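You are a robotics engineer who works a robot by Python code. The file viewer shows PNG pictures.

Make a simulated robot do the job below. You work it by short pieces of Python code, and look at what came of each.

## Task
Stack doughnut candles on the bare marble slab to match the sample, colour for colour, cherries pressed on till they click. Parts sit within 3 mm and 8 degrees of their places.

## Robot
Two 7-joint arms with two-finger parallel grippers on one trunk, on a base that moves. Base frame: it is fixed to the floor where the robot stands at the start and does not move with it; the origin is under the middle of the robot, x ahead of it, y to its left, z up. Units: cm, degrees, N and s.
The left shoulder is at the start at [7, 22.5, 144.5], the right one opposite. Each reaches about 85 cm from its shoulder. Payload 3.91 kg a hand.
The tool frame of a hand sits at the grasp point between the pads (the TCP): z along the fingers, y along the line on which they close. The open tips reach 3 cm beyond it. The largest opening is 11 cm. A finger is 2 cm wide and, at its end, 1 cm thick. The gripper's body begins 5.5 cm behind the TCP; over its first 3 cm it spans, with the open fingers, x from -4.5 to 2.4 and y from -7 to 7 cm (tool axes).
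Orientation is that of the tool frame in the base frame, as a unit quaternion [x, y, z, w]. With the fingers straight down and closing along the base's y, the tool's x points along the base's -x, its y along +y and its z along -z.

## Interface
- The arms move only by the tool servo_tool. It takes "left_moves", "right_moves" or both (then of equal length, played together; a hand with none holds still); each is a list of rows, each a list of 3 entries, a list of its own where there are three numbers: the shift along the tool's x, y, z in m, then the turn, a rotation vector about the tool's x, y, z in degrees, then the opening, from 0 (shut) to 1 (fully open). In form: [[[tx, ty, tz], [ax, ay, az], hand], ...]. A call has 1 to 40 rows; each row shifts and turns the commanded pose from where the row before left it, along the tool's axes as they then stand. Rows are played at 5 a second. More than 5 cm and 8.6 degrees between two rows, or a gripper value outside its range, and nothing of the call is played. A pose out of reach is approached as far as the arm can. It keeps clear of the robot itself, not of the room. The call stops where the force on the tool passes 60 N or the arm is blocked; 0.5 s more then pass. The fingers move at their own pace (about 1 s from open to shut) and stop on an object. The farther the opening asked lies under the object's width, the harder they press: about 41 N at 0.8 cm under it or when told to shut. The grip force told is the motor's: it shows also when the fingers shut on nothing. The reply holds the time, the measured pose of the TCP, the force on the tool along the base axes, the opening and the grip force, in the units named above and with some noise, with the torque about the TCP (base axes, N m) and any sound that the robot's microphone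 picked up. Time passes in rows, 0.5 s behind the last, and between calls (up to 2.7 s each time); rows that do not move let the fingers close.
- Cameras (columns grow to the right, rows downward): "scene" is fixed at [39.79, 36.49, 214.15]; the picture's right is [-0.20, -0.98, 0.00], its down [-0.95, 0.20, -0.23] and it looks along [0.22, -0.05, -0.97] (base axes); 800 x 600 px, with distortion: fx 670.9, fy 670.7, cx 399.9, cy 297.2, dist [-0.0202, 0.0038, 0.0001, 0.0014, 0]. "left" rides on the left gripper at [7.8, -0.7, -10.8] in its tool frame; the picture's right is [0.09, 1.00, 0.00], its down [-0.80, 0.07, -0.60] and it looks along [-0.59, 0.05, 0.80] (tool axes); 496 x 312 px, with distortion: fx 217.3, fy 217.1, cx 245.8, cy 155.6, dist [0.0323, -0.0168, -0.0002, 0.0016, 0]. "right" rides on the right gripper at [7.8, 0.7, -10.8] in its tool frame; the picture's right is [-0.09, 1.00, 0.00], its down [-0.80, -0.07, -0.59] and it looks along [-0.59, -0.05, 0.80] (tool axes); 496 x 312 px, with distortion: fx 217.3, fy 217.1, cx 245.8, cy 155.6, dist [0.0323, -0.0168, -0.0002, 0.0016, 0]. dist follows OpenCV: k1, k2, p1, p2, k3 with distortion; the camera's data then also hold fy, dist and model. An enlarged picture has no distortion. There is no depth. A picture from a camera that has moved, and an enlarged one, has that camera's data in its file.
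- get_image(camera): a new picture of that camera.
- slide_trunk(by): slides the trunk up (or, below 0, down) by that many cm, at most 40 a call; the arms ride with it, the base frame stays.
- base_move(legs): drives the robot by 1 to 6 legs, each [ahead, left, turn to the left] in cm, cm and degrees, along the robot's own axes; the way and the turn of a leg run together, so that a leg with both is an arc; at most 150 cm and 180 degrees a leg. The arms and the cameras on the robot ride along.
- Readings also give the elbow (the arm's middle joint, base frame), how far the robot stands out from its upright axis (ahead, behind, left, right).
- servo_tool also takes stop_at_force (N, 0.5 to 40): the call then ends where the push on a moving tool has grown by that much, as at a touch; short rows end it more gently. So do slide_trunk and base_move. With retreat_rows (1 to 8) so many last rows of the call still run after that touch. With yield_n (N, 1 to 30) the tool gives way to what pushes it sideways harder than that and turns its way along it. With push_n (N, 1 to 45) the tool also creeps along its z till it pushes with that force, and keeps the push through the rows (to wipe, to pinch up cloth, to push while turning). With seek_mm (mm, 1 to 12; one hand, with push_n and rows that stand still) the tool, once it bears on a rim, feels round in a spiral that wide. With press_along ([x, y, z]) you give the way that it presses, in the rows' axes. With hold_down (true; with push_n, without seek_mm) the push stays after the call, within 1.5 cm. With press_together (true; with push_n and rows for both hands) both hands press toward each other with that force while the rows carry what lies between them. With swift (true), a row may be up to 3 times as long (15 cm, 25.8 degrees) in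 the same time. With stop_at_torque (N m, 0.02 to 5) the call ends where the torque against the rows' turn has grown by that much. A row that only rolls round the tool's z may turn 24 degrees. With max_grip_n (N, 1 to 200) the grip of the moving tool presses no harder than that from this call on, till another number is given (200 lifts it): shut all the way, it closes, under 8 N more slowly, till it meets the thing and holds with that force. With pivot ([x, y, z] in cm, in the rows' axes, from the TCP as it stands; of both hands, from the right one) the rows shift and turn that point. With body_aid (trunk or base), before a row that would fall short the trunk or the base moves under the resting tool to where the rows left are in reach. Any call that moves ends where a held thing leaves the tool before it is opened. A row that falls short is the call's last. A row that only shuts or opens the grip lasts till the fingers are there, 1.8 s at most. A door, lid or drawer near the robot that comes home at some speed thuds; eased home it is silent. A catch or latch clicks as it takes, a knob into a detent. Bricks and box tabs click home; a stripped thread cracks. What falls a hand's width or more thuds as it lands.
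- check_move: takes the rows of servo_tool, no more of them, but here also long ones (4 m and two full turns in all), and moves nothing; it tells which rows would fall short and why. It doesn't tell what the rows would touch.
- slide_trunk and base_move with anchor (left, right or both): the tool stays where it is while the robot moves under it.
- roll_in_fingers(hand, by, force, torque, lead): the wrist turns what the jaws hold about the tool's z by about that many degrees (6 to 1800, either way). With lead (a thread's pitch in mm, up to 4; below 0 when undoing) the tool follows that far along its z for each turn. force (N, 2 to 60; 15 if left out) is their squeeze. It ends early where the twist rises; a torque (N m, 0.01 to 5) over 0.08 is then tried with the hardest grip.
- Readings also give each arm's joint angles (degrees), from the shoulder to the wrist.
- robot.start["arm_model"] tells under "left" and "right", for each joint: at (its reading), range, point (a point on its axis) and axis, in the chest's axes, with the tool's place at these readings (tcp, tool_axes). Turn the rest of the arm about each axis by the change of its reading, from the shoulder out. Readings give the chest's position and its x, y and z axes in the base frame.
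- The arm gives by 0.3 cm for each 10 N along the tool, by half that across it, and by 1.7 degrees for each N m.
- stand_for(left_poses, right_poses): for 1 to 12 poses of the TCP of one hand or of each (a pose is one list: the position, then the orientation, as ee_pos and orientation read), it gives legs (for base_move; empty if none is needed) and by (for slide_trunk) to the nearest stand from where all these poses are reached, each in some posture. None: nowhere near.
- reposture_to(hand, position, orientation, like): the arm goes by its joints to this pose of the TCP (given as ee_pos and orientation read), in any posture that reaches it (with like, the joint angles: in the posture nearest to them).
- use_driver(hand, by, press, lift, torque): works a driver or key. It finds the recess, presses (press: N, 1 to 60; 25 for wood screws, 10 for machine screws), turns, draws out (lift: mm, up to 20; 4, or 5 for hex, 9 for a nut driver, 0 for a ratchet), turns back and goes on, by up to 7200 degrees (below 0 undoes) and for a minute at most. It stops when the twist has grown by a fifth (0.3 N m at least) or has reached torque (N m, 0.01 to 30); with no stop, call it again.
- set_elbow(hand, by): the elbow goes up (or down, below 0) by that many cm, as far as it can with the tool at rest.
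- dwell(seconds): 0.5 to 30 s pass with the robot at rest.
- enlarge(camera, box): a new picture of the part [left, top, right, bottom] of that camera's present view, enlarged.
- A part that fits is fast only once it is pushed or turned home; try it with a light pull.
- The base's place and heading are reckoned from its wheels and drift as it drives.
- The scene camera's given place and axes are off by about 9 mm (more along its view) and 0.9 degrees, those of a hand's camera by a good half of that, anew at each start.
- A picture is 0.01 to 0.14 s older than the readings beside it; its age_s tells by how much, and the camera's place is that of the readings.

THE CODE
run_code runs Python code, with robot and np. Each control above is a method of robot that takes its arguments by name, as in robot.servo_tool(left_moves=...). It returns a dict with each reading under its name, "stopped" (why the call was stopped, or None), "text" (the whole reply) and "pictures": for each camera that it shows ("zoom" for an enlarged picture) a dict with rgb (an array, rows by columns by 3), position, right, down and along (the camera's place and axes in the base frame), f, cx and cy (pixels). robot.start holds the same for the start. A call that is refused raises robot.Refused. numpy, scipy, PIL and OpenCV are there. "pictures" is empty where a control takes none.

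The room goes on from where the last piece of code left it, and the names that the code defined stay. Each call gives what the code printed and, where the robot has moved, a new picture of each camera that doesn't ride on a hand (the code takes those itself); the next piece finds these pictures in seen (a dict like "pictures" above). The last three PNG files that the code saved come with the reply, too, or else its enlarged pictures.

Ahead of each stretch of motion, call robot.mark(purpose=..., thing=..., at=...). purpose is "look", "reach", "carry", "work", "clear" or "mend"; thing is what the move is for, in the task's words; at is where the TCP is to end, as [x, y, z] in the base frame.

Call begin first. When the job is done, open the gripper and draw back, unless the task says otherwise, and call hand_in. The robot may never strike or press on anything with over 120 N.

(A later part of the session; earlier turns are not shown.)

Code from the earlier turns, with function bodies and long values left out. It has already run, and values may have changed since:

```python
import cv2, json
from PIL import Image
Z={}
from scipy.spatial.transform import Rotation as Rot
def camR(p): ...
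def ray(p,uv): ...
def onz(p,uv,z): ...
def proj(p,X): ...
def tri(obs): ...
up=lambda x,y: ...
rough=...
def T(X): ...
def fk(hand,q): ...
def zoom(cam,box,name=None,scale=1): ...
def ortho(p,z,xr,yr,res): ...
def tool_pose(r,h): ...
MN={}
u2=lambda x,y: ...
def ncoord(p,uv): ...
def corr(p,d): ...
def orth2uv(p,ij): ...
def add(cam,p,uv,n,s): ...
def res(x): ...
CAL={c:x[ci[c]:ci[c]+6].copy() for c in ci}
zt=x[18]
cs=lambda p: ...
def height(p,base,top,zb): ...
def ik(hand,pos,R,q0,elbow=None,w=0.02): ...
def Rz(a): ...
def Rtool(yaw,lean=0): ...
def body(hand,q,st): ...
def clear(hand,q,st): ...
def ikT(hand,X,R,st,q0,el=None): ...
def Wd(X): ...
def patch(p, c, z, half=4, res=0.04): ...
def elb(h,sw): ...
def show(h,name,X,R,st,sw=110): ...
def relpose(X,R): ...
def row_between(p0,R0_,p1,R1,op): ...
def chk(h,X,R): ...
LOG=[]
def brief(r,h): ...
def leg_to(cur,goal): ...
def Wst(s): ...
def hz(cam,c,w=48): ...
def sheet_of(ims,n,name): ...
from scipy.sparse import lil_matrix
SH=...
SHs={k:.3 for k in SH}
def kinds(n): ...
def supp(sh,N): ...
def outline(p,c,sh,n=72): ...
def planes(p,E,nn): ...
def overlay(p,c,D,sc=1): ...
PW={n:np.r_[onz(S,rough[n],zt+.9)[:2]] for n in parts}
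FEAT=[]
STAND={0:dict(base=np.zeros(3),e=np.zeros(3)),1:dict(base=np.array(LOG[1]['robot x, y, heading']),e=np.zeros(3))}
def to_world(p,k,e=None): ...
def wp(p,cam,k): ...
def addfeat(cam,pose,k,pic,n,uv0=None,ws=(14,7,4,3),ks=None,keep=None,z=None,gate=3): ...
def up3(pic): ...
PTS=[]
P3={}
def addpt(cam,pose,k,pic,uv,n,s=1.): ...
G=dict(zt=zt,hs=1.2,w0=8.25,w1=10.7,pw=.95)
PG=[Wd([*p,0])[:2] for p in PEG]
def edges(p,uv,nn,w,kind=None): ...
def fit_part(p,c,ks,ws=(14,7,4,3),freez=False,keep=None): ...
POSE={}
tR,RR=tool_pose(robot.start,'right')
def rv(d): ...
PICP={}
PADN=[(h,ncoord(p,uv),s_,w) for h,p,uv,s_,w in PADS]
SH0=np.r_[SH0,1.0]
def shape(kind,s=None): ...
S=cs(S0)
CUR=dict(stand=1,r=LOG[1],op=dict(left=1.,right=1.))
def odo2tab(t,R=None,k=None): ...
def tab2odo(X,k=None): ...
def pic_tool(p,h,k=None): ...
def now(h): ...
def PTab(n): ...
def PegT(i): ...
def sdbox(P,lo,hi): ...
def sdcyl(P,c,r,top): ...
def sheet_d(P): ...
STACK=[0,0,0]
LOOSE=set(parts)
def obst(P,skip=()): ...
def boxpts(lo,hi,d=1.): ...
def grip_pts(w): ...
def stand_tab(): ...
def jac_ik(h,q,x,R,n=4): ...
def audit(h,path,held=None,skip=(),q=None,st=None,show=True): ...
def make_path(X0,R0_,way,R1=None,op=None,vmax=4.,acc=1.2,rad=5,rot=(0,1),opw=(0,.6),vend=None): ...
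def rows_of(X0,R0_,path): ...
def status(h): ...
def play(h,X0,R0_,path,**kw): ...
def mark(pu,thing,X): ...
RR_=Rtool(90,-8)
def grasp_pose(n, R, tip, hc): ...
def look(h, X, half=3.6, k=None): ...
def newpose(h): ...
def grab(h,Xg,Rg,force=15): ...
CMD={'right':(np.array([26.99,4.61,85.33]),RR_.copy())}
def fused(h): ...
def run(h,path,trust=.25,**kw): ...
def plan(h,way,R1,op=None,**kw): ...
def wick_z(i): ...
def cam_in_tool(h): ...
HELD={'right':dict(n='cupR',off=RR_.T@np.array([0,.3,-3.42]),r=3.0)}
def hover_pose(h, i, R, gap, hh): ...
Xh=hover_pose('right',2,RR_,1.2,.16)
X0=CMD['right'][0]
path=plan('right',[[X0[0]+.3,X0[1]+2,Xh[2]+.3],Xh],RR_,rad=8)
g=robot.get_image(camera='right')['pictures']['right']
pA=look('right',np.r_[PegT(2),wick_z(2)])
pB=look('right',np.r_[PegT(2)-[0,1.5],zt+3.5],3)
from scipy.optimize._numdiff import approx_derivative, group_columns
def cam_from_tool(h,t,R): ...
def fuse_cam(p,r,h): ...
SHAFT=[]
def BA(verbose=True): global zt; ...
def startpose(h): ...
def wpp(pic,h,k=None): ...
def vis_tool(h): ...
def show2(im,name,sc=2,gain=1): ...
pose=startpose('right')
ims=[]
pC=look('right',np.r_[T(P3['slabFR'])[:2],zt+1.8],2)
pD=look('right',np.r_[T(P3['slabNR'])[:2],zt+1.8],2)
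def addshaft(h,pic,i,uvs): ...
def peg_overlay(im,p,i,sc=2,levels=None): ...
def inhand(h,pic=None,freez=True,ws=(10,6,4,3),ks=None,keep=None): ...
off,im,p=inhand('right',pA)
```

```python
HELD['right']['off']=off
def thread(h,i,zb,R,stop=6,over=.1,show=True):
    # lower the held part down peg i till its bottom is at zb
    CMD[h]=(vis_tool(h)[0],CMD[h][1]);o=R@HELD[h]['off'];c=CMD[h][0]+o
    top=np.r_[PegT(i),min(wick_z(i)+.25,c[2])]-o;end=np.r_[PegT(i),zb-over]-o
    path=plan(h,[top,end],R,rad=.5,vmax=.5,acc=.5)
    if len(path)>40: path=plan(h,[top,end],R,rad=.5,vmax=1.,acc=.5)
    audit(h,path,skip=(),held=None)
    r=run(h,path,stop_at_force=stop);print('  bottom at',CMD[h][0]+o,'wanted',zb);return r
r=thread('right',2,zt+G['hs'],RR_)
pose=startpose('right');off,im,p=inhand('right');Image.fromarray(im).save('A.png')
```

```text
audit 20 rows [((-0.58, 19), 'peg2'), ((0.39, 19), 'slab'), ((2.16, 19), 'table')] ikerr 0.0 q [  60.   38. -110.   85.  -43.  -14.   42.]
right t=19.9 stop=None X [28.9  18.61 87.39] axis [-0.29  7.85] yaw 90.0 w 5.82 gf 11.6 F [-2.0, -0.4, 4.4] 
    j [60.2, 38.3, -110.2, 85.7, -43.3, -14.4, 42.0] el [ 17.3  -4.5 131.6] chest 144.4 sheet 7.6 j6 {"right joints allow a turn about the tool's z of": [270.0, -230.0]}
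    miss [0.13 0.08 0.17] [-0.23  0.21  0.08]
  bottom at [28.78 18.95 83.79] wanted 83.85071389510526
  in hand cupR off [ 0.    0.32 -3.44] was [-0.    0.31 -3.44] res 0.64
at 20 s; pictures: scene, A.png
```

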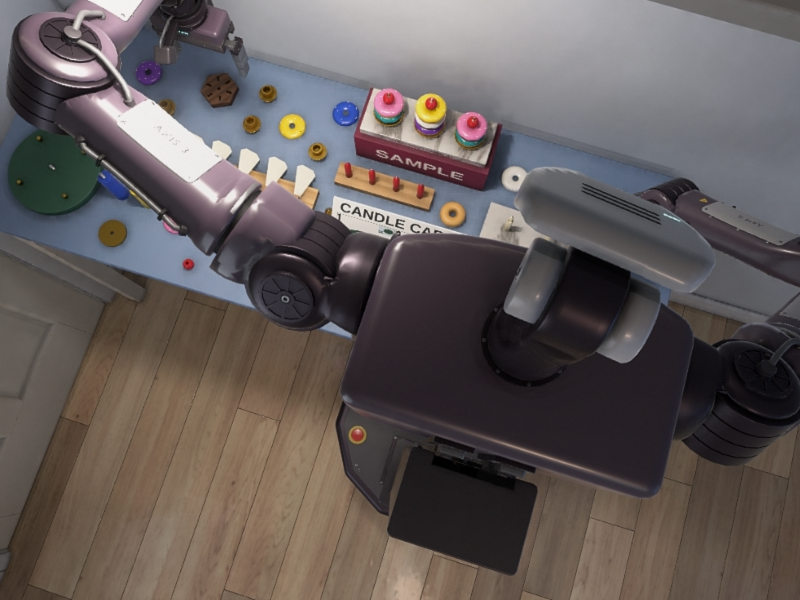

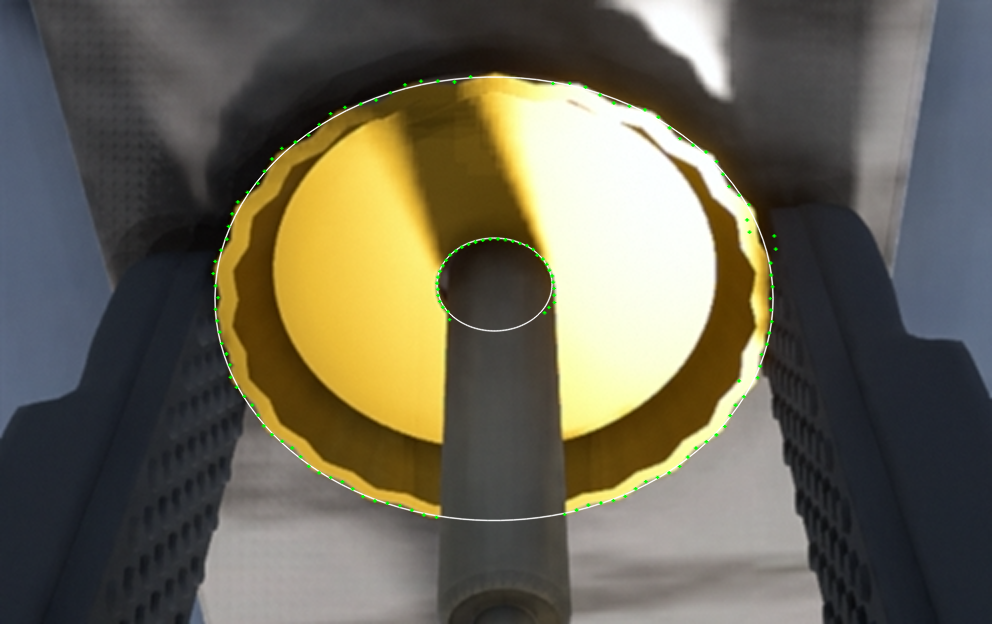

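```python
LABEL=lambda n:{'cup':'paper cup','cho':'chocolate dough ring','pla':'plain dough ring','che':'cherry'}.get(n[:3],n.rstrip('AB')+' icing')
def release(h,i,height,op,back,R=None,dry=False):
    # open, then draw back by 'back' (table axes)
    X,R0_=CMD[h];STACK[i]=height;n=HELD[h]['n']
    path=[(X,R0_,op/11)]+make_path(X,R0_,[X+b for b in np.array(back,float)],R0_,(op/11,op/11),rad=2)
    audit(h,path)
    if dry: return path
    mark('clear',LABEL(n),path[-1][0]);HELD[h]=None;return run(h,path)
def reach_plan(h,n,R,tip,hc,op,via=(),up=3.,**kw):
    Xg=grasp_pose(n,R,tip,hc);path=plan(h,list(via)+[Xg+[0,0,up],Xg],R,op/11,**{'rad':[6]*len(via)+[2.0],'vend':.7,'rot':(0,.8),**kw});audit(h,path);return Xg,path
def pick(h,n,R,Xg,path,force=15):
    mark('reach',LABEL(n),Xg);r=run(h,path+[(Xg,R,0.)],max_grip_n=force);LOOSE.discard(n)
    HELD[h]=dict(n=n,off=R.T@(np.r_[PTab(n),zt]-Xg),r=3 if 'cup' in n else 1.1 if 'cherry' in n else 2.8)
    startpose(h);off,im,p=inhand(h);HELD[h]['off']=off;Image.fromarray(im).save('held.png');return r
CMD['right']=(CMD['right'][0]+[0,0,-.02],CMD['right'][1])
release('right',2,.95,7.4,[[0,0,1.8],[0,-3.5,4]])
Xg,path=reach_plan('right','plainD',RR_,.6,1.0,7.0,via=[],up=5)
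```

```text
audit 6 rows [((0.4, 0), 'slab'), ((0.68, 0), 'stack2'), ((0.94, 0), 'peg2'), ((2.18, 0), 'table')] ikerr 0.0 q [  64.   46. -110.   93.  -47.  -13.   41.]
right t=22.3 stop=None X [28.86 15.2  91.21] axis [0.21 7.9 ] yaw 90.1 w 7.42 gf 0.1 F [-0.2, -0.7, 0.4] 
    j [64.0, 47.0, -109.0, 93.7, -46.5, -14.0, 40.8] el [ 15.6  -8.2 134.4] chest 144.3 sheet 9.8 j7 {"right joints allow a turn about the tool's z of": [140.0, -230.0]}
    miss [0.05 0.02 0.01] [-0.02 -0.23  0.05]
  audit 10 rows [((0.47, 9), 'table'), ((0.7, 7), 'plainD'), ((1.06, 8), 'tealB')] ikerr 0.0 q [  54.   63. -118.   99.  -27.  -17.   26.]
at 22 s; pictures: scene
```

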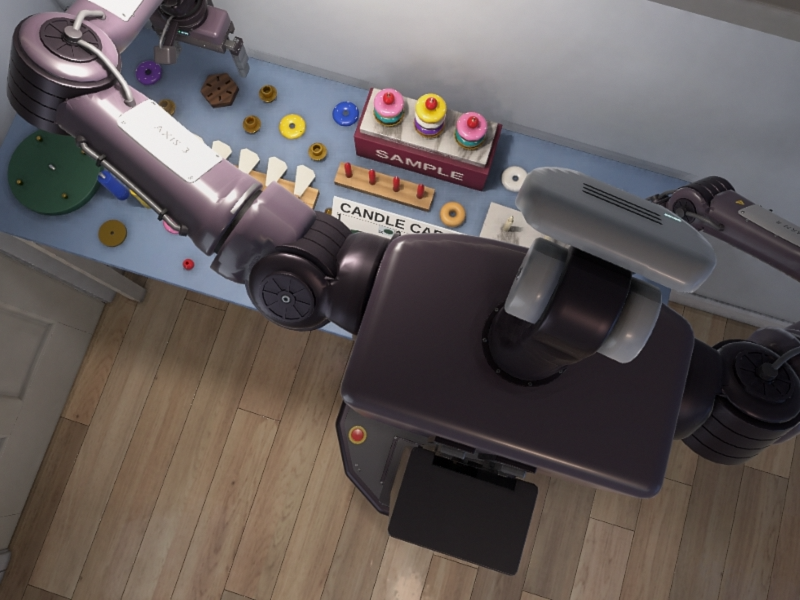

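```python
pick('right','plainD',RR_,Xg,path)
Xh=hover_pose('right',2,RR_,1.0,1.0);X0=CMD['right'][0];print(Xh)
path=plan('right',[[X0[0]+2,X0[1]+1,Xh[2]-1.5],Xh],RR_,rad=9)
audit('right',path,held=(HELD['right']['off'],2.6))
```

```text
right t=26.6 stop=None X [16.48  5.98 85.52] axis [0.28 7.89] yaw 89.7 w 5.09 gf 12.0 F [1.0, -0.3, 1.4] 
    j [54.0, 63.0, -118.9, 99.8, -25.6, -17.1, 25.9] el [  8.  -13.1 134.6] chest 144.2 sheet 13.7 j6 {"right joints allow a turn about the tool's z of": [160.0, -210.0]}
    miss [ 0.06 -0.09 -0.04] [-0.12 -0.22 -0.31]
  in hand plainD off [ 0.02  0.41 -3.55] was [ 0.02  0.35 -3.57] res 0.15
[28.59 16.9  96.38]
  audit 9 rows [((0.94, 7), 'part-peg2'), ((1.2, 0), 'table'), ((2.14, 0), 'tealB'), ((2.57, 7), 'peg2'), ((3.23, 0), 'part-tealB'), ((3.28, 1), 'part-plainC')] ikerr 0.0 q [  69.   48. -107.  102.  -54.  -14.   48.]
at 27 s; pictures: scene, held.png
```

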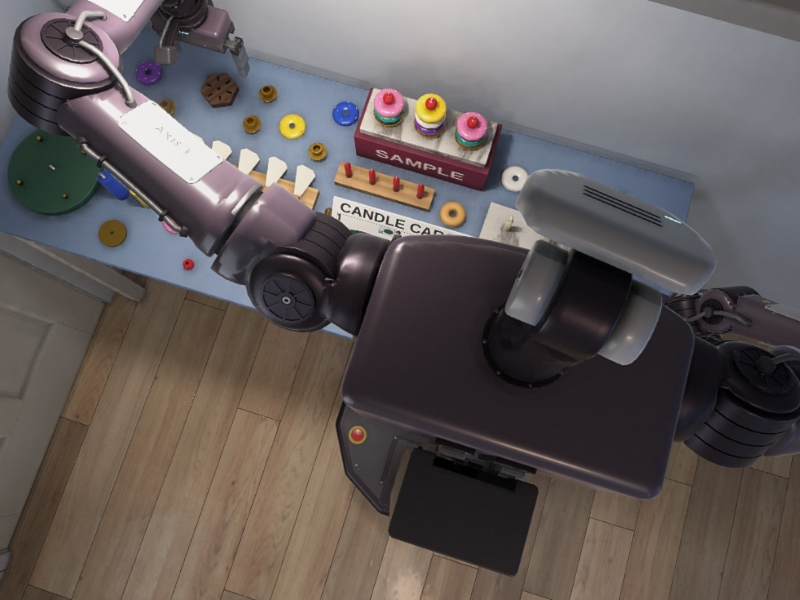

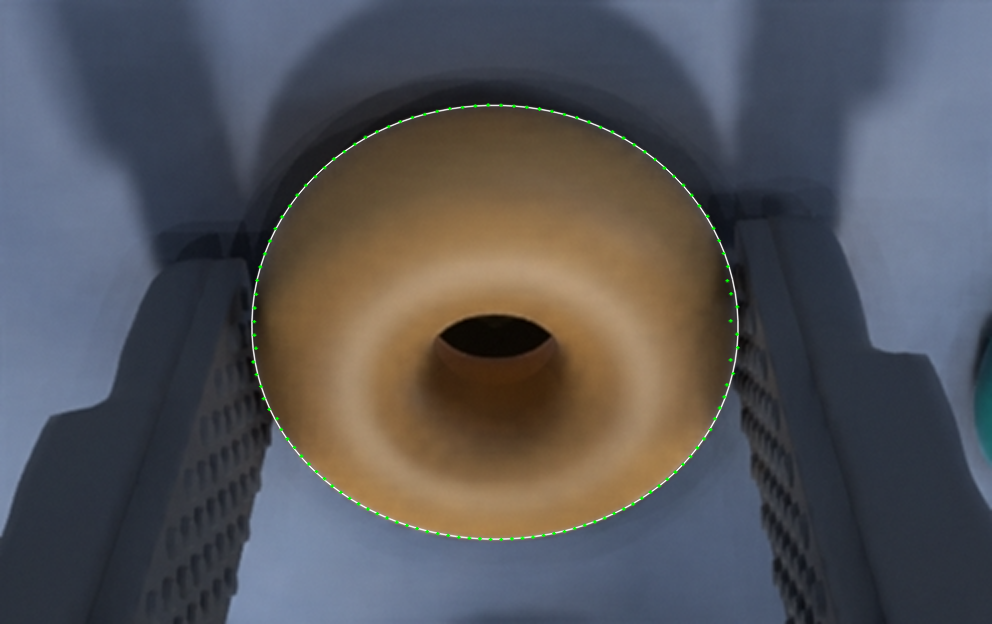

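```python
def locate(h,names,verbose=False,**kw):
    k=startpose(h);ims=[]
    for n in names:
        pic=look(h,np.r_[PTab(n),zt+.8],3.3 if 'cherry' not in n else 1.5)
        im,c=addfeat(h,k,CUR['stand'],pic,n,None,ws=(10,6,4,3),**kw);ims.append(im);print('  ',n,T(c)-np.r_[PTab(n),zt])
    BA(verbose);print('  vis',vis_tool(h)[0],'cmd',CMD[h][0])
    if ims: sheet_of(ims,3,'marks.png')
def at_hover(h,i,**kw):
    off,im,p=inhand(h,**kw);HELD[h]['off']=off;Image.fromarray(peg_overlay(im,p,i)).save('held.png');return p
PEGN=['left peg','middle peg','right peg']
def carry(h,i,zb,R,path):
    mark('carry',LABEL(HELD[h]['n'])+' onto the '+PEGN[i],np.r_[PegT(i),zb]-R@HELD[h]['off']);return run(h,path)
Xh=hover_pose('right',2,RR_,1.2,1.0)
path=plan('right',[[X0[0]+2,X0[1]+1,Xh[2]-1.],Xh],RR_,rad=9)
zs=zt+G['hs']
carry('right',2,zs+.5,RR_,path)
locate('right',['green','cupM','plainC']);p=at_hover('right',2)
```

```text
right t=29.5 stop=None X [28.66 16.81 96.54] axis [0.34 7.96] yaw 89.8 w 5.09 gf 12.1 F [-0.3, 0.2, -1.2] 
    j [69.1, 49.5, -106.7, 102.9, -53.8, -15.2, 47.9] el [ 15.6  -9.2 136.1] chest 144.3 sheet 6.5 palm {"right joints allow a turn about the tool's z of": [130.0, -230.0]}
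    miss [ 0.06  0.08 -0.03] [-0.08 -0.26 -0.26]
   green [0.02 0.1  0.08]
   cupM [0.01 0.09 0.07]
   plainC [0.1  0.04 0.1 ]
BA pegs [array([29.43, 34.85]), array([29.08, 26.9 ]), array([28.75, 18.92])] zt 81.92 bad []
  vis [28.62 16.73 96.53] cmd [28.59 16.76 96.57]
  in hand plainD off [ 0.03  0.46 -3.62] was [ 0.03  0.42 -3.55] res 0.21
at 30 s; pictures: scene, marks.png, held.png
```

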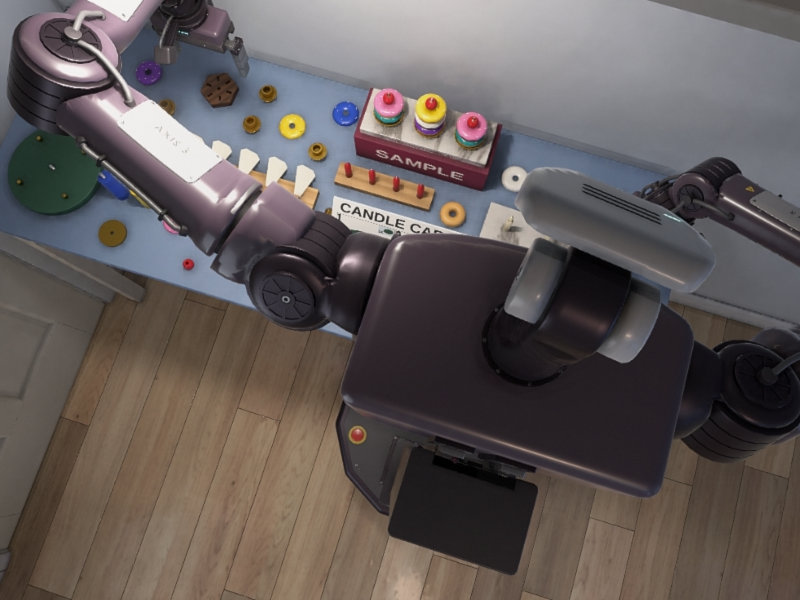

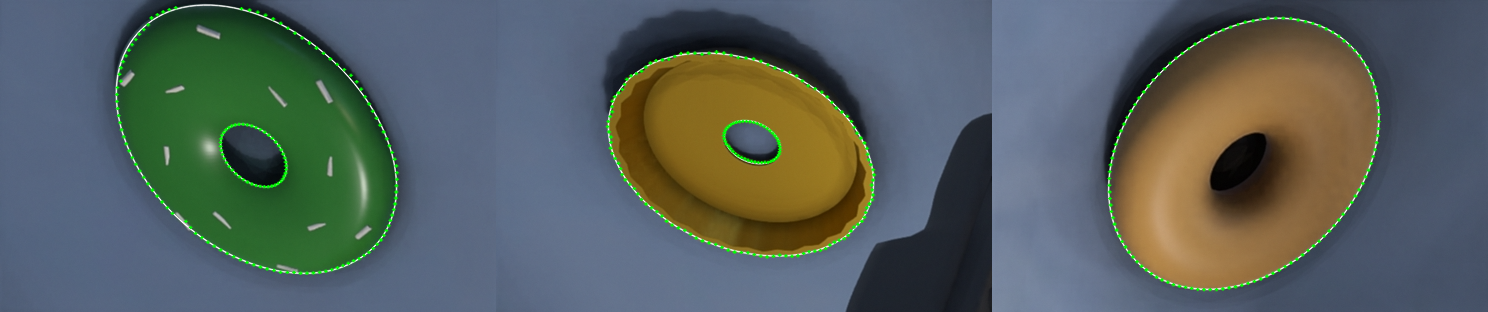

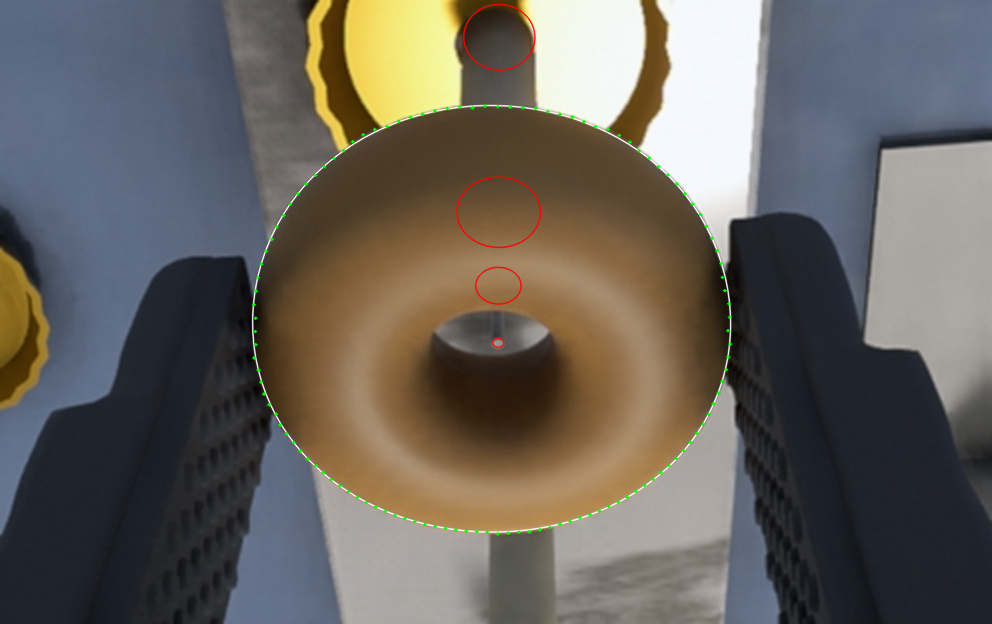

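```python
def thread(h,i,zb,R,stop=6,over=.1,vmax=.5):
    CMD[h]=(vis_tool(h)[0],CMD[h][1]);o=R@HELD[h]['off'];c=CMD[h][0]+o
    top=np.r_[PegT(i),min(wick_z(i)+.25,c[2])]-o;end=np.r_[PegT(i),zb-over]-o
    path=plan(h,[top,end],R,rad=.5,vmax=vmax,acc=.5,vend=.4)
    audit(h,[(X,R_,2*HELD[h]['r']/11) for X,R_,_ in path])
    r=run(h,path,**({'stop_at_force':stop} if stop else {}));print('  bottom at',CMD[h][0]+o-[0,0,zs],'wanted',zb-zs)
    startpose(h);pic=look(h,CMD[h][0]+o+[0,0,.6],3.6);show2(pic['rgb'],'seat.png');return r
HELD['right']['off']=RR_.T@np.array([.02,.43,-3.57])
r=thread('right',2,zs+.55,RR_,stop=None,over=0,vmax=1.2)
```

```text
audit 11 rows [((0.07, 10), 'stack2'), ((1.17, 10), 'slab'), ((1.71, 10), 'peg2'), ((2.95, 10), 'table')] ikerr 0.0 q [  61.   39. -110.   87.  -44.  -15.   42.]
right t=31.9 stop=None X [28.75 18.46 88.05] axis [-0.04  8.22] yaw 90.1 w 5.09 gf 12.1 F [0.9, 1.7, 3.9] 
    j [60.6, 39.7, -109.8, 87.5, -43.6, -14.6, 42.0] el [ 17.2  -5.1 131.9] chest 144.4 sheet 7.6 j6 {"right joints allow a turn about the tool's z of": [270.0, -230.0]}
    miss [0.   0.   0.13] [0.21 0.07 0.04]
  bottom at [28.75 18.92  0.58] wanted 0.5499999999999972
at 32 s; pictures: scene, seat.png
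```

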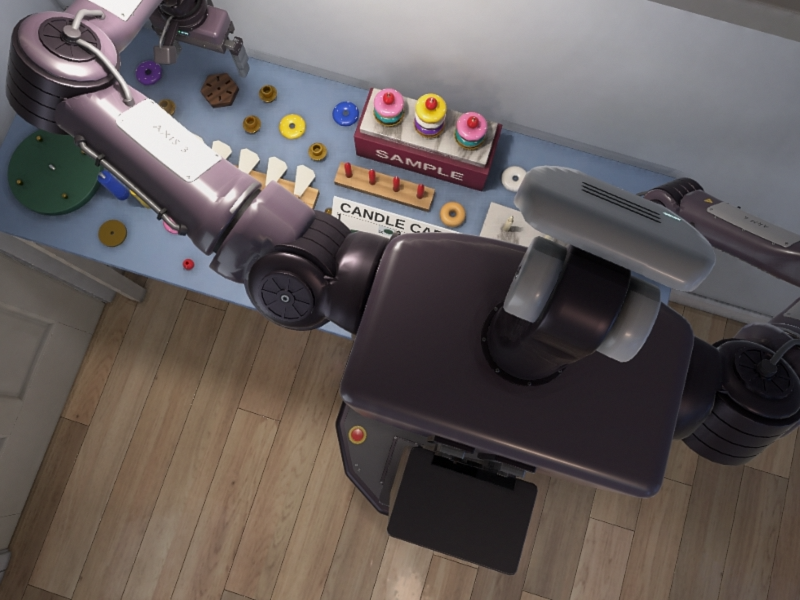

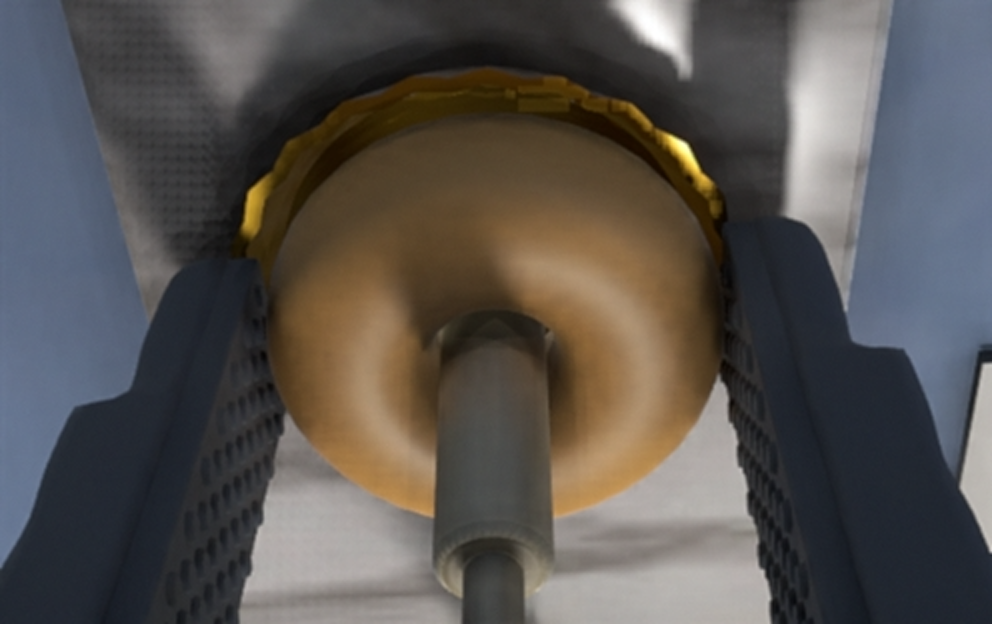

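```python
release('right',2,2.2,7.4,[[0,0,1.8],[0,-3.5,3.5]])
RV_=Rtool(90,0)
Xg,path=reach_plan('right','tealB',RV_,.1,.3,7.4,via=[],up=4.5)
g=robot.get_image(camera='right')['pictures']['right'];Image.fromarray(up3(g)['rgb']).save('right.png')
```

```text
audit 5 rows [((0.68, 0), 'stack2'), ((1.2, 0), 'slab'), ((1.74, 0), 'peg2'), ((2.98, 0), 'table')] ikerr 0.0 q [  64.   47. -109.   94.  -47.  -13.   41.]
right t=34.4 stop=None X [28.51 15.04 91.6 ] axis [-0.23  8.09] yaw 90.2 w 7.43 gf 0.0 F [0.1, -0.5, 0.8] 
    j [63.9, 47.6, -108.7, 94.2, -46.9, -13.7, 40.7] el [ 15.2  -8.3 134. ] chest 144.4 sheet 9.7 palm {"right joints allow a turn about the tool's z of": [140.0, -230.0]}
    miss [-0.15 -0.02  0.05] [0.08 0.22 0.07]
  audit 11 rows [((0.1, 10), 'table'), ((0.9, 10), 'tealB'), ((2.43, 1), 'stack2'), ((3.02, 1), 'peg2'), ((3.45, 5), 'plainC')] ikerr 0.0 q [  48.   60. -124.  108.  -22.  -36.   30.]
at 34 s; pictures: scene, right.png
```

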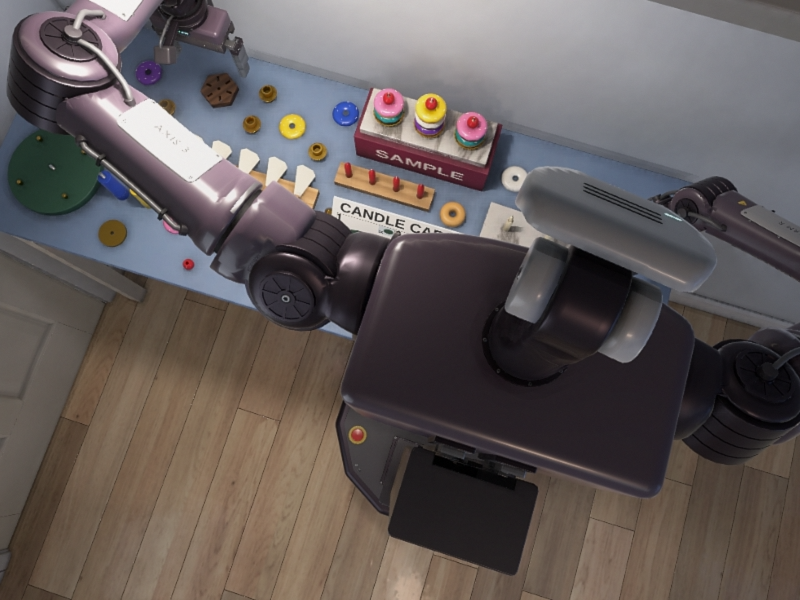

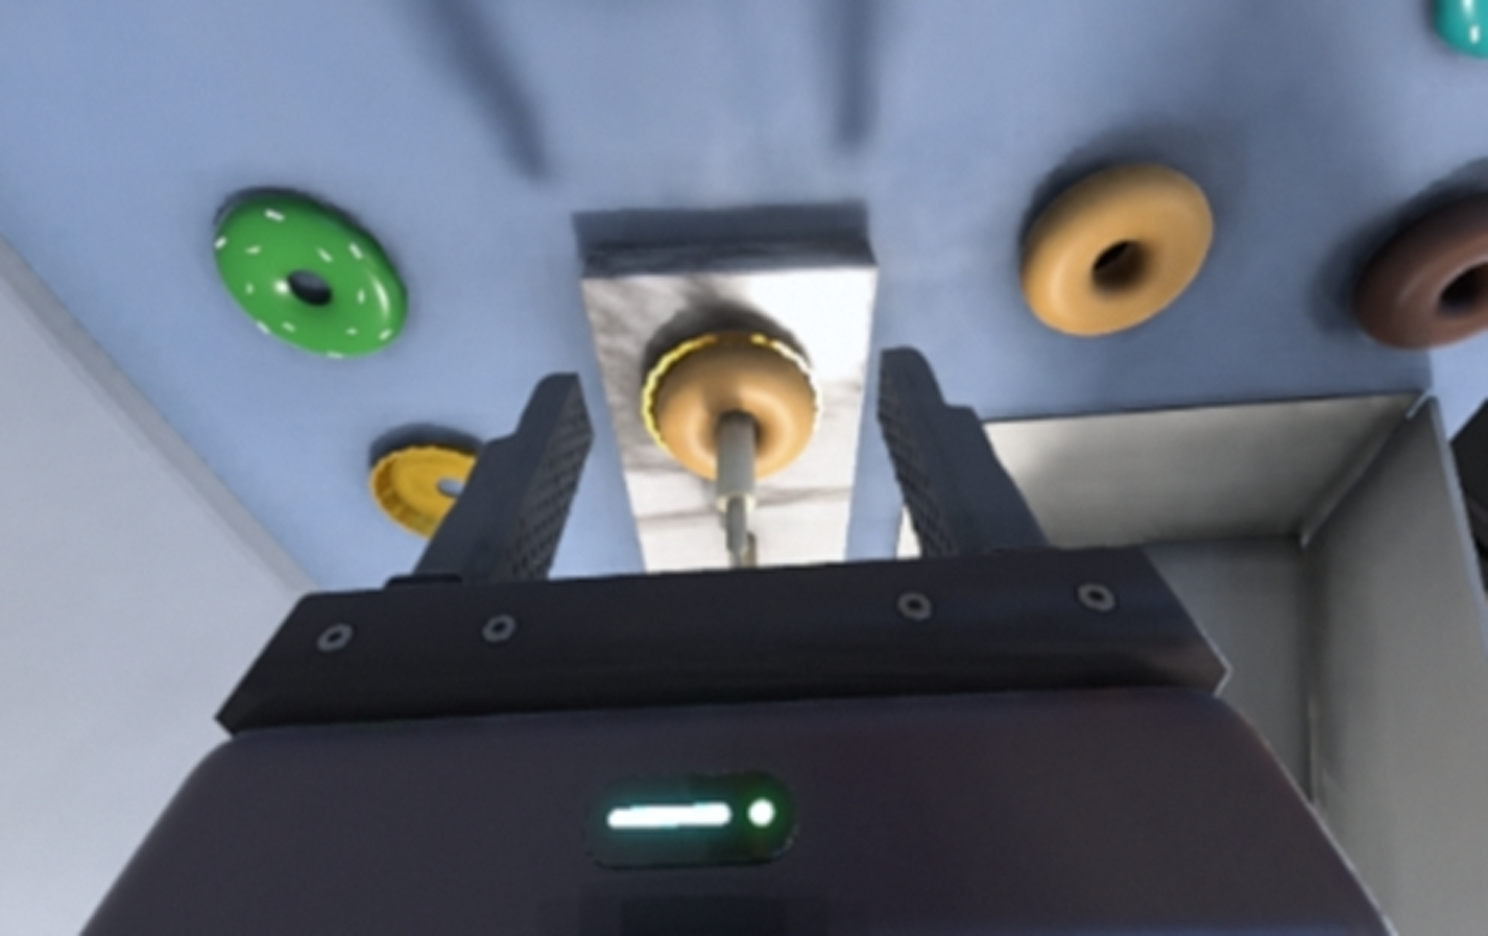

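```python
locate('right',['green','plainC'])
def seat(h,i,n,z0,ks=None,name='seat.png',keep=None):
    pic=look(h,np.r_[PegT(i),zs+z0+1.2],3.8);p=wpp(pic,h)
    c,D,f=fit_part(p,np.r_[PG[i],zs+z0],ks or kinds(n),ws=(10,6,4,3),freez=True,keep=keep);print('  seat',n,T(c)-np.r_[PegT(i),zs])
    Image.fromarray(peg_overlay(overlay(p,c,D,2),p,i)).save(name);return p
zs=zt+G['hs']
p=seat('right',2,'plain',.16)
CMD['right']=(vis_tool('right')[0],CMD['right'][1])
Xg,path=reach_plan('right','tealB',RV_,.12,.3,7.4,via=[],up=4.5)
pick('right','tealB',RV_,Xg,path,force=12)
```

```text
green [-0.11  0.08  0.14]
   plainC [-0.05  0.03  0.17]
BA pegs [array([29.42, 34.85]), array([29.08, 26.89]), array([28.75, 18.92])] zt 81.93 bad []
  vis [28.59 14.96 91.5 ] cmd [28.69 14.99 91.51]
  seat plain [-0.05 -0.07  0.42]
  audit 11 rows [((0.12, 10), 'table'), ((0.9, 10), 'tealB'), ((2.41, 1), 'stack2'), ((3.02, 1), 'peg2'), ((3.46, 5), 'plainC')] ikerr 0.0 q [  48.   60. -124.  108.  -22.  -36.   30.]
right t=38.7 stop=None X [ 8.15  8.22 85.04] axis [-0.03 -0.06] yaw 90.0 w 5.48 gf 8.1 F [0.3, -0.7, 0.9] 
    j [48.9, 60.4, -124.5, 107.5, -21.2, -35.5, 29.3] el [  7.9 -12.9 133. ] chest 144.5 sheet 9.5 j6 {"right joints allow a turn about the tool's z of": [160.0, -210.0]}
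    miss [ 0.01 -0.04 -0.04] [-0.06 -0.04 -0.01]
  in hand tealB off [ 0.01  0.01 -3.12] was [ 0.   -0.   -3.12] res 0.35
at 39 s; pictures: scene, marks.png, seat.png, held.png
```

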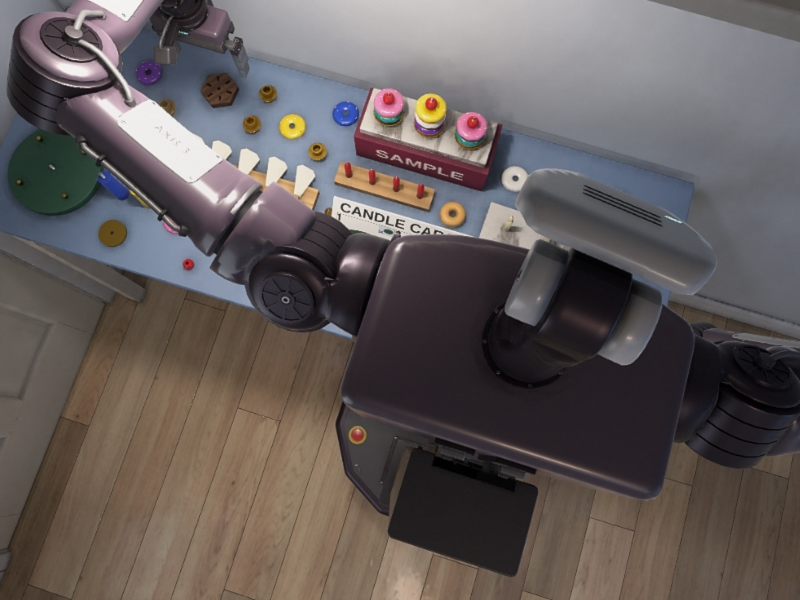

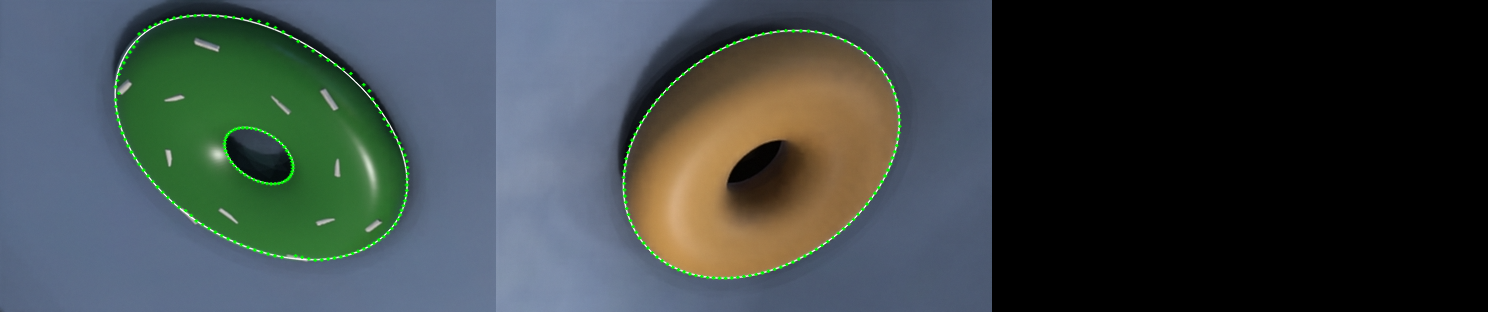

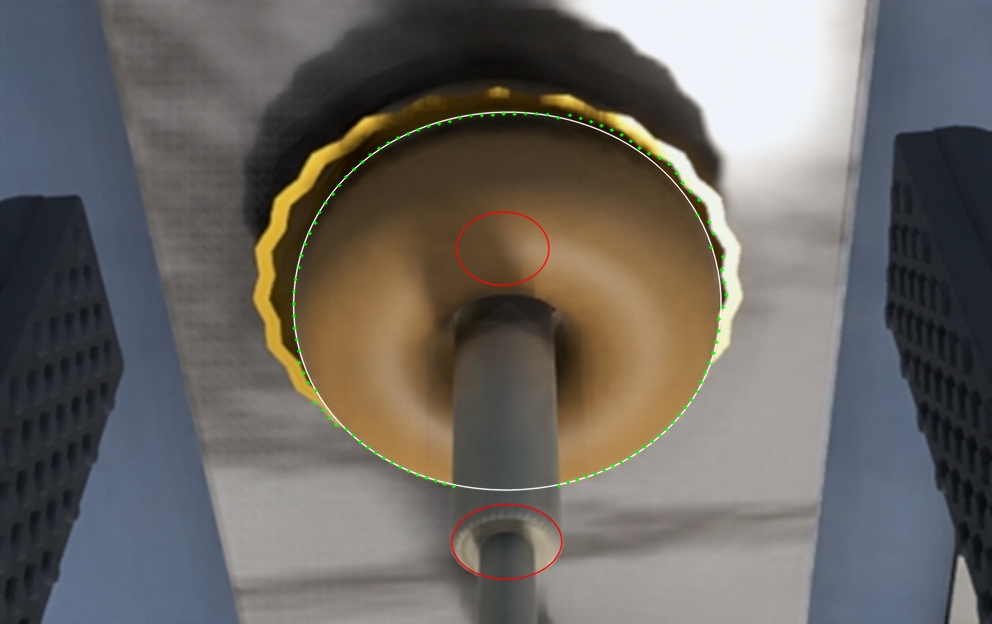

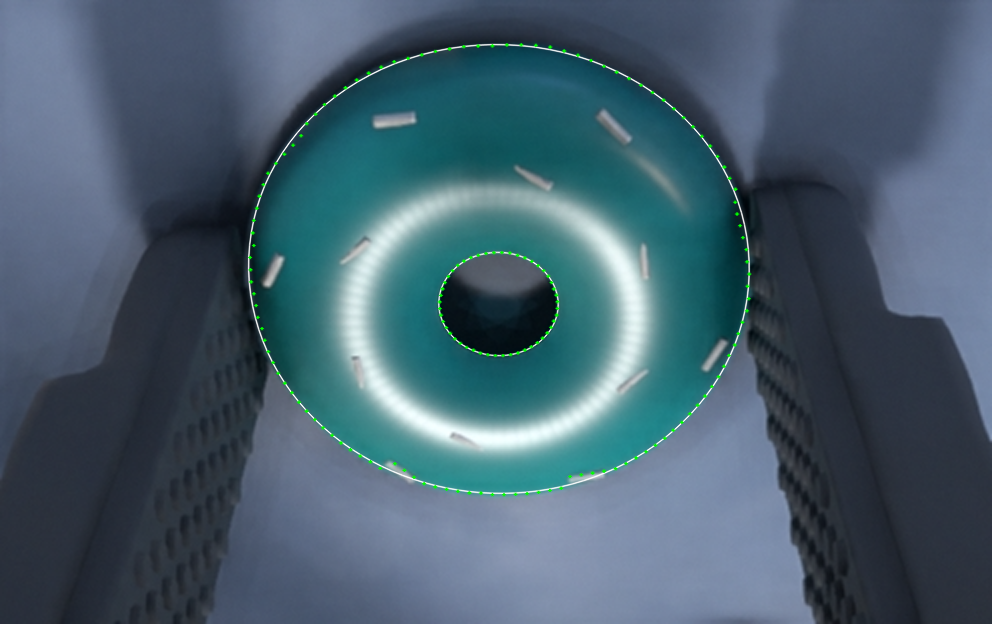

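```python
Xh=hover_pose('right',2,RV_,1.2,.53);X0=CMD['right'][0]
path=plan('right',[[X0[0]+3,X0[1]+.5,Xh[2]-4],[Xh[0]-3,Xh[1]-4,Xh[2]+.3],Xh],RV_,rad=8)
audit('right',path,held=(HELD['right']['off'],2.8))
```

```text
audit 10 rows [((0.86, 0), 'table'), ((1.33, 7), 'part-peg2'), ((2.33, 7), 'peg2')] ikerr 0.0 q [  68.   41. -106.   99.  -63.  -20.   55.]
at 39 s; pictures: none, as the robot has not moved
```

```python
carry('right',2,zs+1.7,RV_,path)
locate('right',['green','cupM','plainC']);p=at_hover('right',2)
```

```text
right t=41.1 stop=None X [28.79 17.86 96.17] axis [-0.06 -0.  ] yaw 90.0 w 5.48 gf 7.4 F [0.2, -0.2, 0.2] 
    j [69.0, 41.7, -106.1, 99.9, -62.3, -20.4, 55.1] el [ 18.2  -6.2 135.6] chest 144.4 sheet 5.3 palm {"right joints allow a turn about the tool's z of": [130.0, -240.0]}
    miss [ 0.16 -0.07 -0.02] [-0.03 -0.02 -0.05]
   green [ 0.01 -0.03 -0.04]
   cupM [ 0.02 -0.03 -0.06]
   plainC [ 0.07 -0.02  0.02]
BA pegs [array([29.43, 34.85]), array([29.08, 26.89]), array([28.75, 18.92])] zt 81.92 bad []
  vis [28.74 17.87 96.22] cmd [28.66 17.87 96.15]
  in hand tealB off [ 0.01  0.   -3.08] was [ 0.01  0.02 -3.12] res 0.49
at 41 s; pictures: scene, marks.png, held.png
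```

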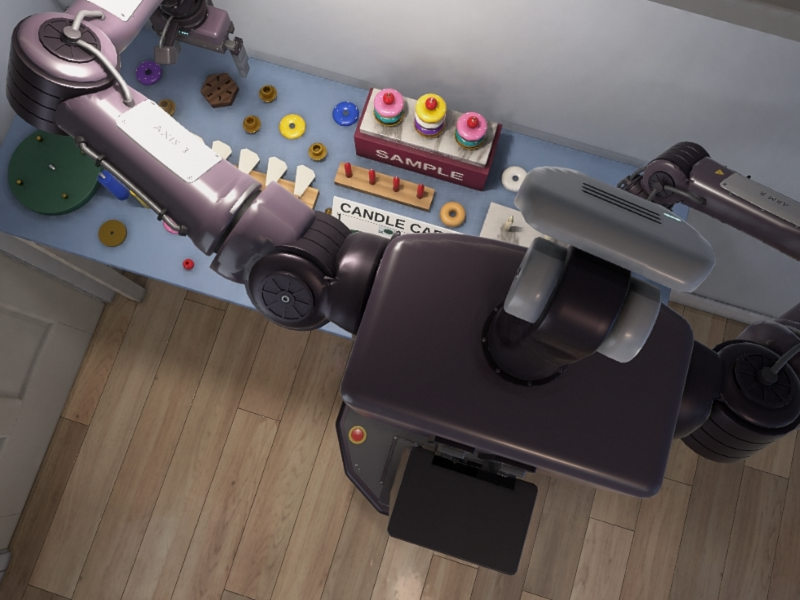

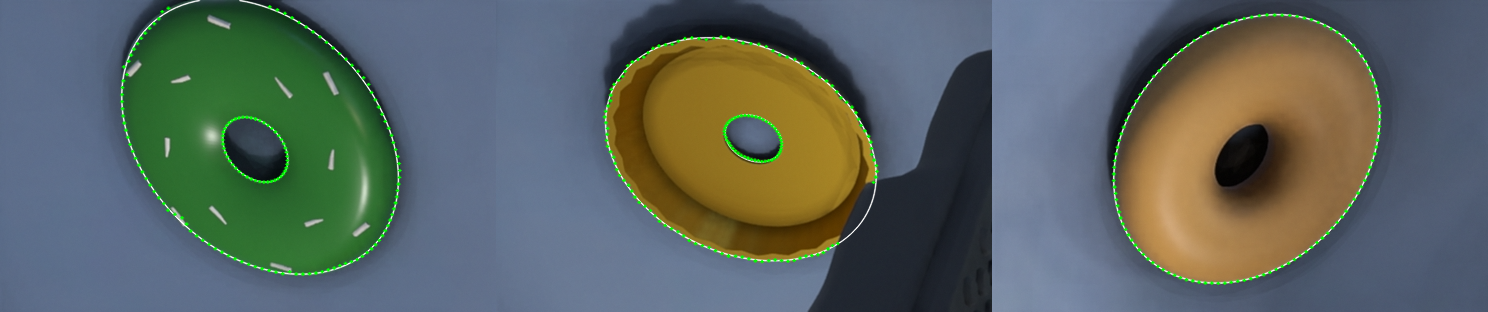

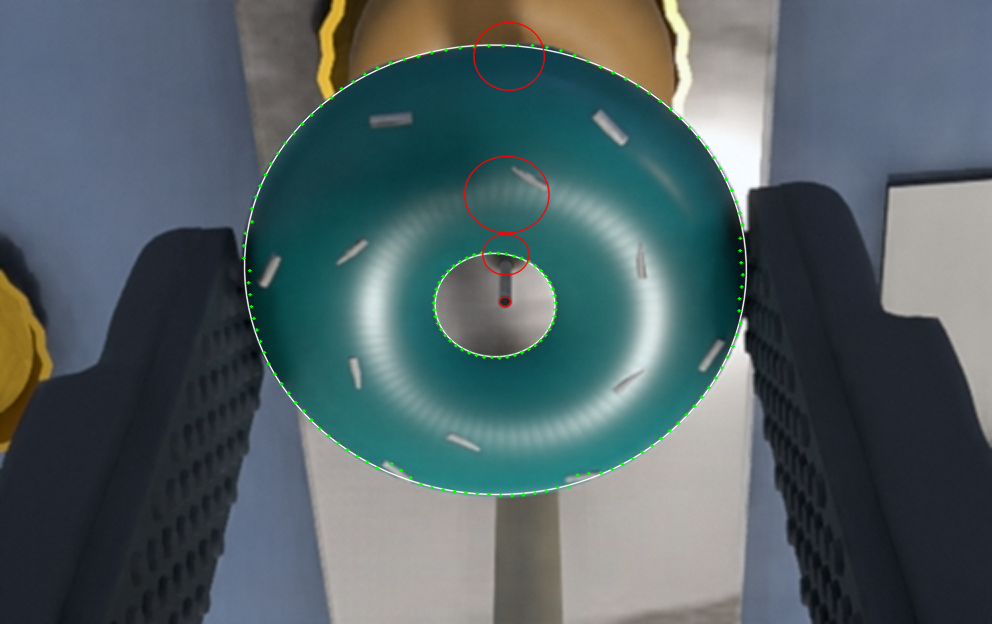

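```python
zs=zt+G['hs']
r=thread('right',2,zs+1.55,RV_,stop=4,over=.1)
off,im,p=inhand('right');Image.fromarray(im).save('held.png')
```

```text
audit 18 rows [((-0.21, 16), 'stack2'), ((1.68, 17), 'slab'), ((2.06, 17), 'peg2'), ((3.18, 17), 'peg1'), ((3.46, 17), 'table')] ikerr 0.0 q [  61.   34. -110.   85.  -52.  -21.   49.]
right t=45.2 stop=stopped in row 18 (right hand): the force on the tool changed by as much as was asked; the commanded pose now lies on the row's line, as far along as the tool got X [28.78 18.98 88.72] axis [ 0.01 -0.12] yaw 89.9 w 5.52 gf 7.0 F [-0.2, -0.9, 0.8] 
    j [61.8, 34.3, -109.5, 86.7, -52.6, -21.1, 49.0] el [ 19.   -3.  131.6] chest 144.5 sheet 5.9 j6 {"right joints allow a turn about the tool's z of": [300.0, -240.0], 'stopped in row 18 (right hand)': "the force on the tool changed by as much as was asked; the commanded pose now lies on the row's line, as far along as the tool got"}
    miss [0.03 0.08 0.34] [-0.06 -0.   -0.07]
  bottom at [28.78 19.    1.79] wanted 1.5499999999999972
  in hand tealB off [ 0.01 -0.04 -2.92] was [ 0.01  0.   -3.08] res 0.51
at 45 s; pictures: scene, seat.png, held.png
```

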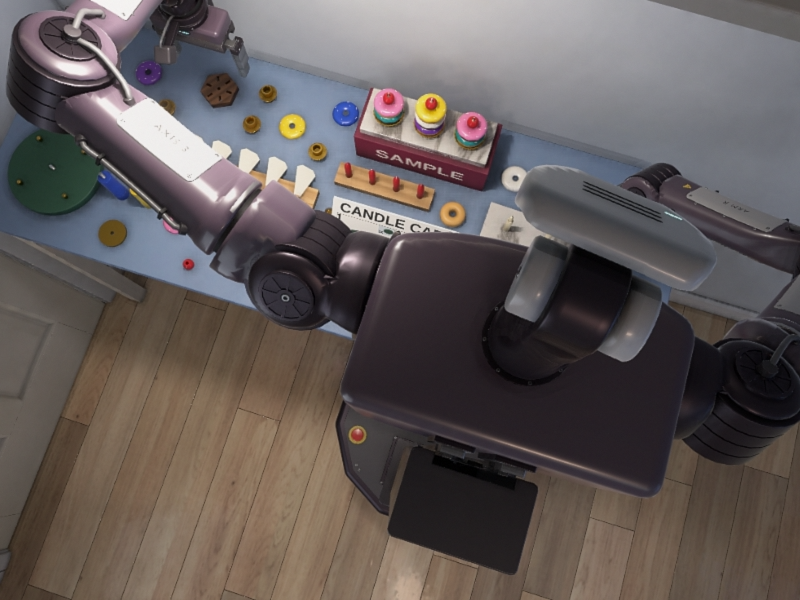

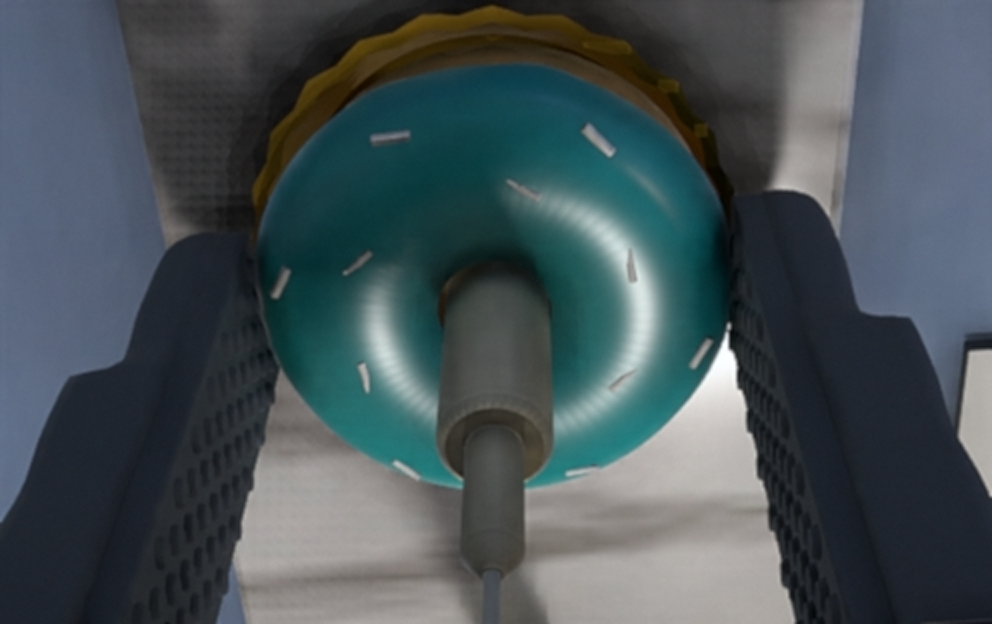

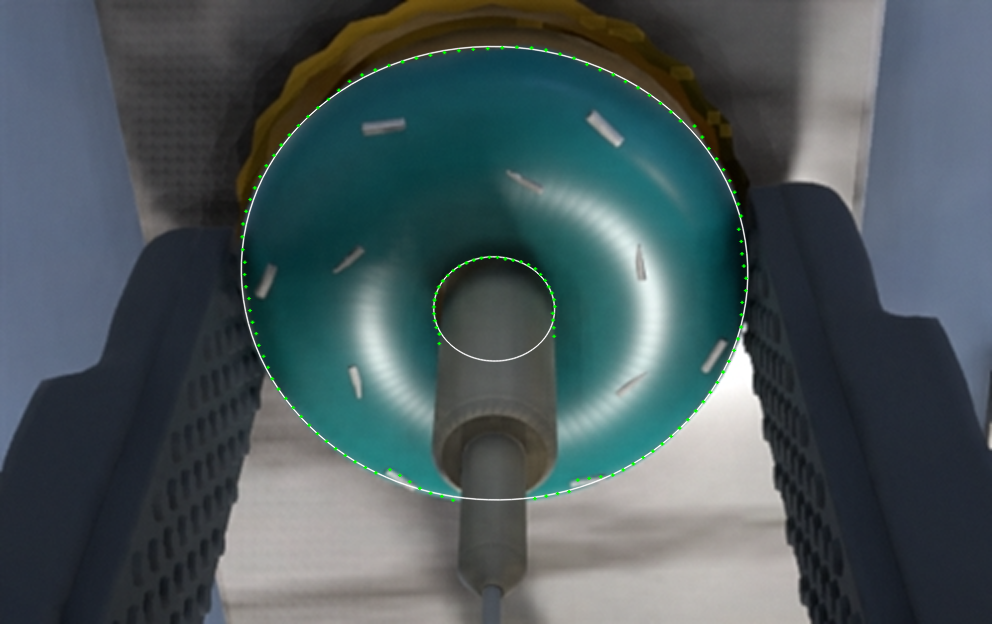

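```python
release('right',2,2.75,7.2,[[0,0,1.5],[0,-3.8,3.2]])
locate('right',['green','plainC']);p=seat('right',2,'teal',1.85)
CMD['right']=(vis_tool('right')[0],CMD['right'][1])
Xg,path=reach_plan('right','chocC',RR_,.55,1.0,7.0,via=[[18,13.5,92.5]],up=4.5,rot=(0,.4))
for X_,R_,_ in path: print(X_,end='')
```

```text
audit 5 rows [((0.57, 1), 'stack2'), ((2.02, 0), 'slab'), ((2.39, 0), 'peg2'), ((3.1, 0), 'peg1')] ikerr 0.0 q [  65.   42. -109.   93.  -55.  -20.   48.]
right t=47.1 stop=None X [28.75 15.39 91.94] axis [-0.15 -0.04] yaw 90.0 w 7.18 gf 0.1 F [0.7, 0.2, 0.1] 
    j [64.9, 42.4, -108.5, 93.6, -55.0, -20.4, 47.5] el [ 17.2  -6.8 134. ] chest 144.5 sheet 8.2 j7 {"right joints allow a turn about the tool's z of": [140.0, -240.0]}
    miss [-0.01  0.11 -0.02] [0.04 0.08 0.04]
   green [-0.01  0.12  0.08]
   plainC [0.06 0.1  0.1 ]
BA pegs [array([29.43, 34.85]), array([29.08, 26.89]), array([28.75, 18.92])] zt 81.92 bad []
  vis [28.71 15.27 91.9 ] cmd [28.77 15.22 91.92]
  seat teal [0.01 0.02 1.92]
  audit 12 rows [((0.42, 11), 'table'), ((0.7, 9), 'chocC'), ((1.86, 11), 'sheet'), ((2.48, 1), 'stack2'), ((2.6, 1), 'peg2'), ((3.18, 11), 'plainC')] ikerr 0.0 q [  44.   53. -123.  110.  -17.  -37.   31.]
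[27.99 15.15 91.94][26.23 14.86 92.04][23.43 14.4  92.19][19.93 14.11 92.22][16.44 14.27 91.96][13.03 14.89 91.44][ 9.78 15.79 90.75][ 7.14 16.52 90.11][ 5.97 16.85 88.38][ 5.95 16.85 86.79][ 5.95 16.85 85.81][ 5.95 16.85 85.44]
at 47 s; pictures: scene, marks.png, seat.png
```

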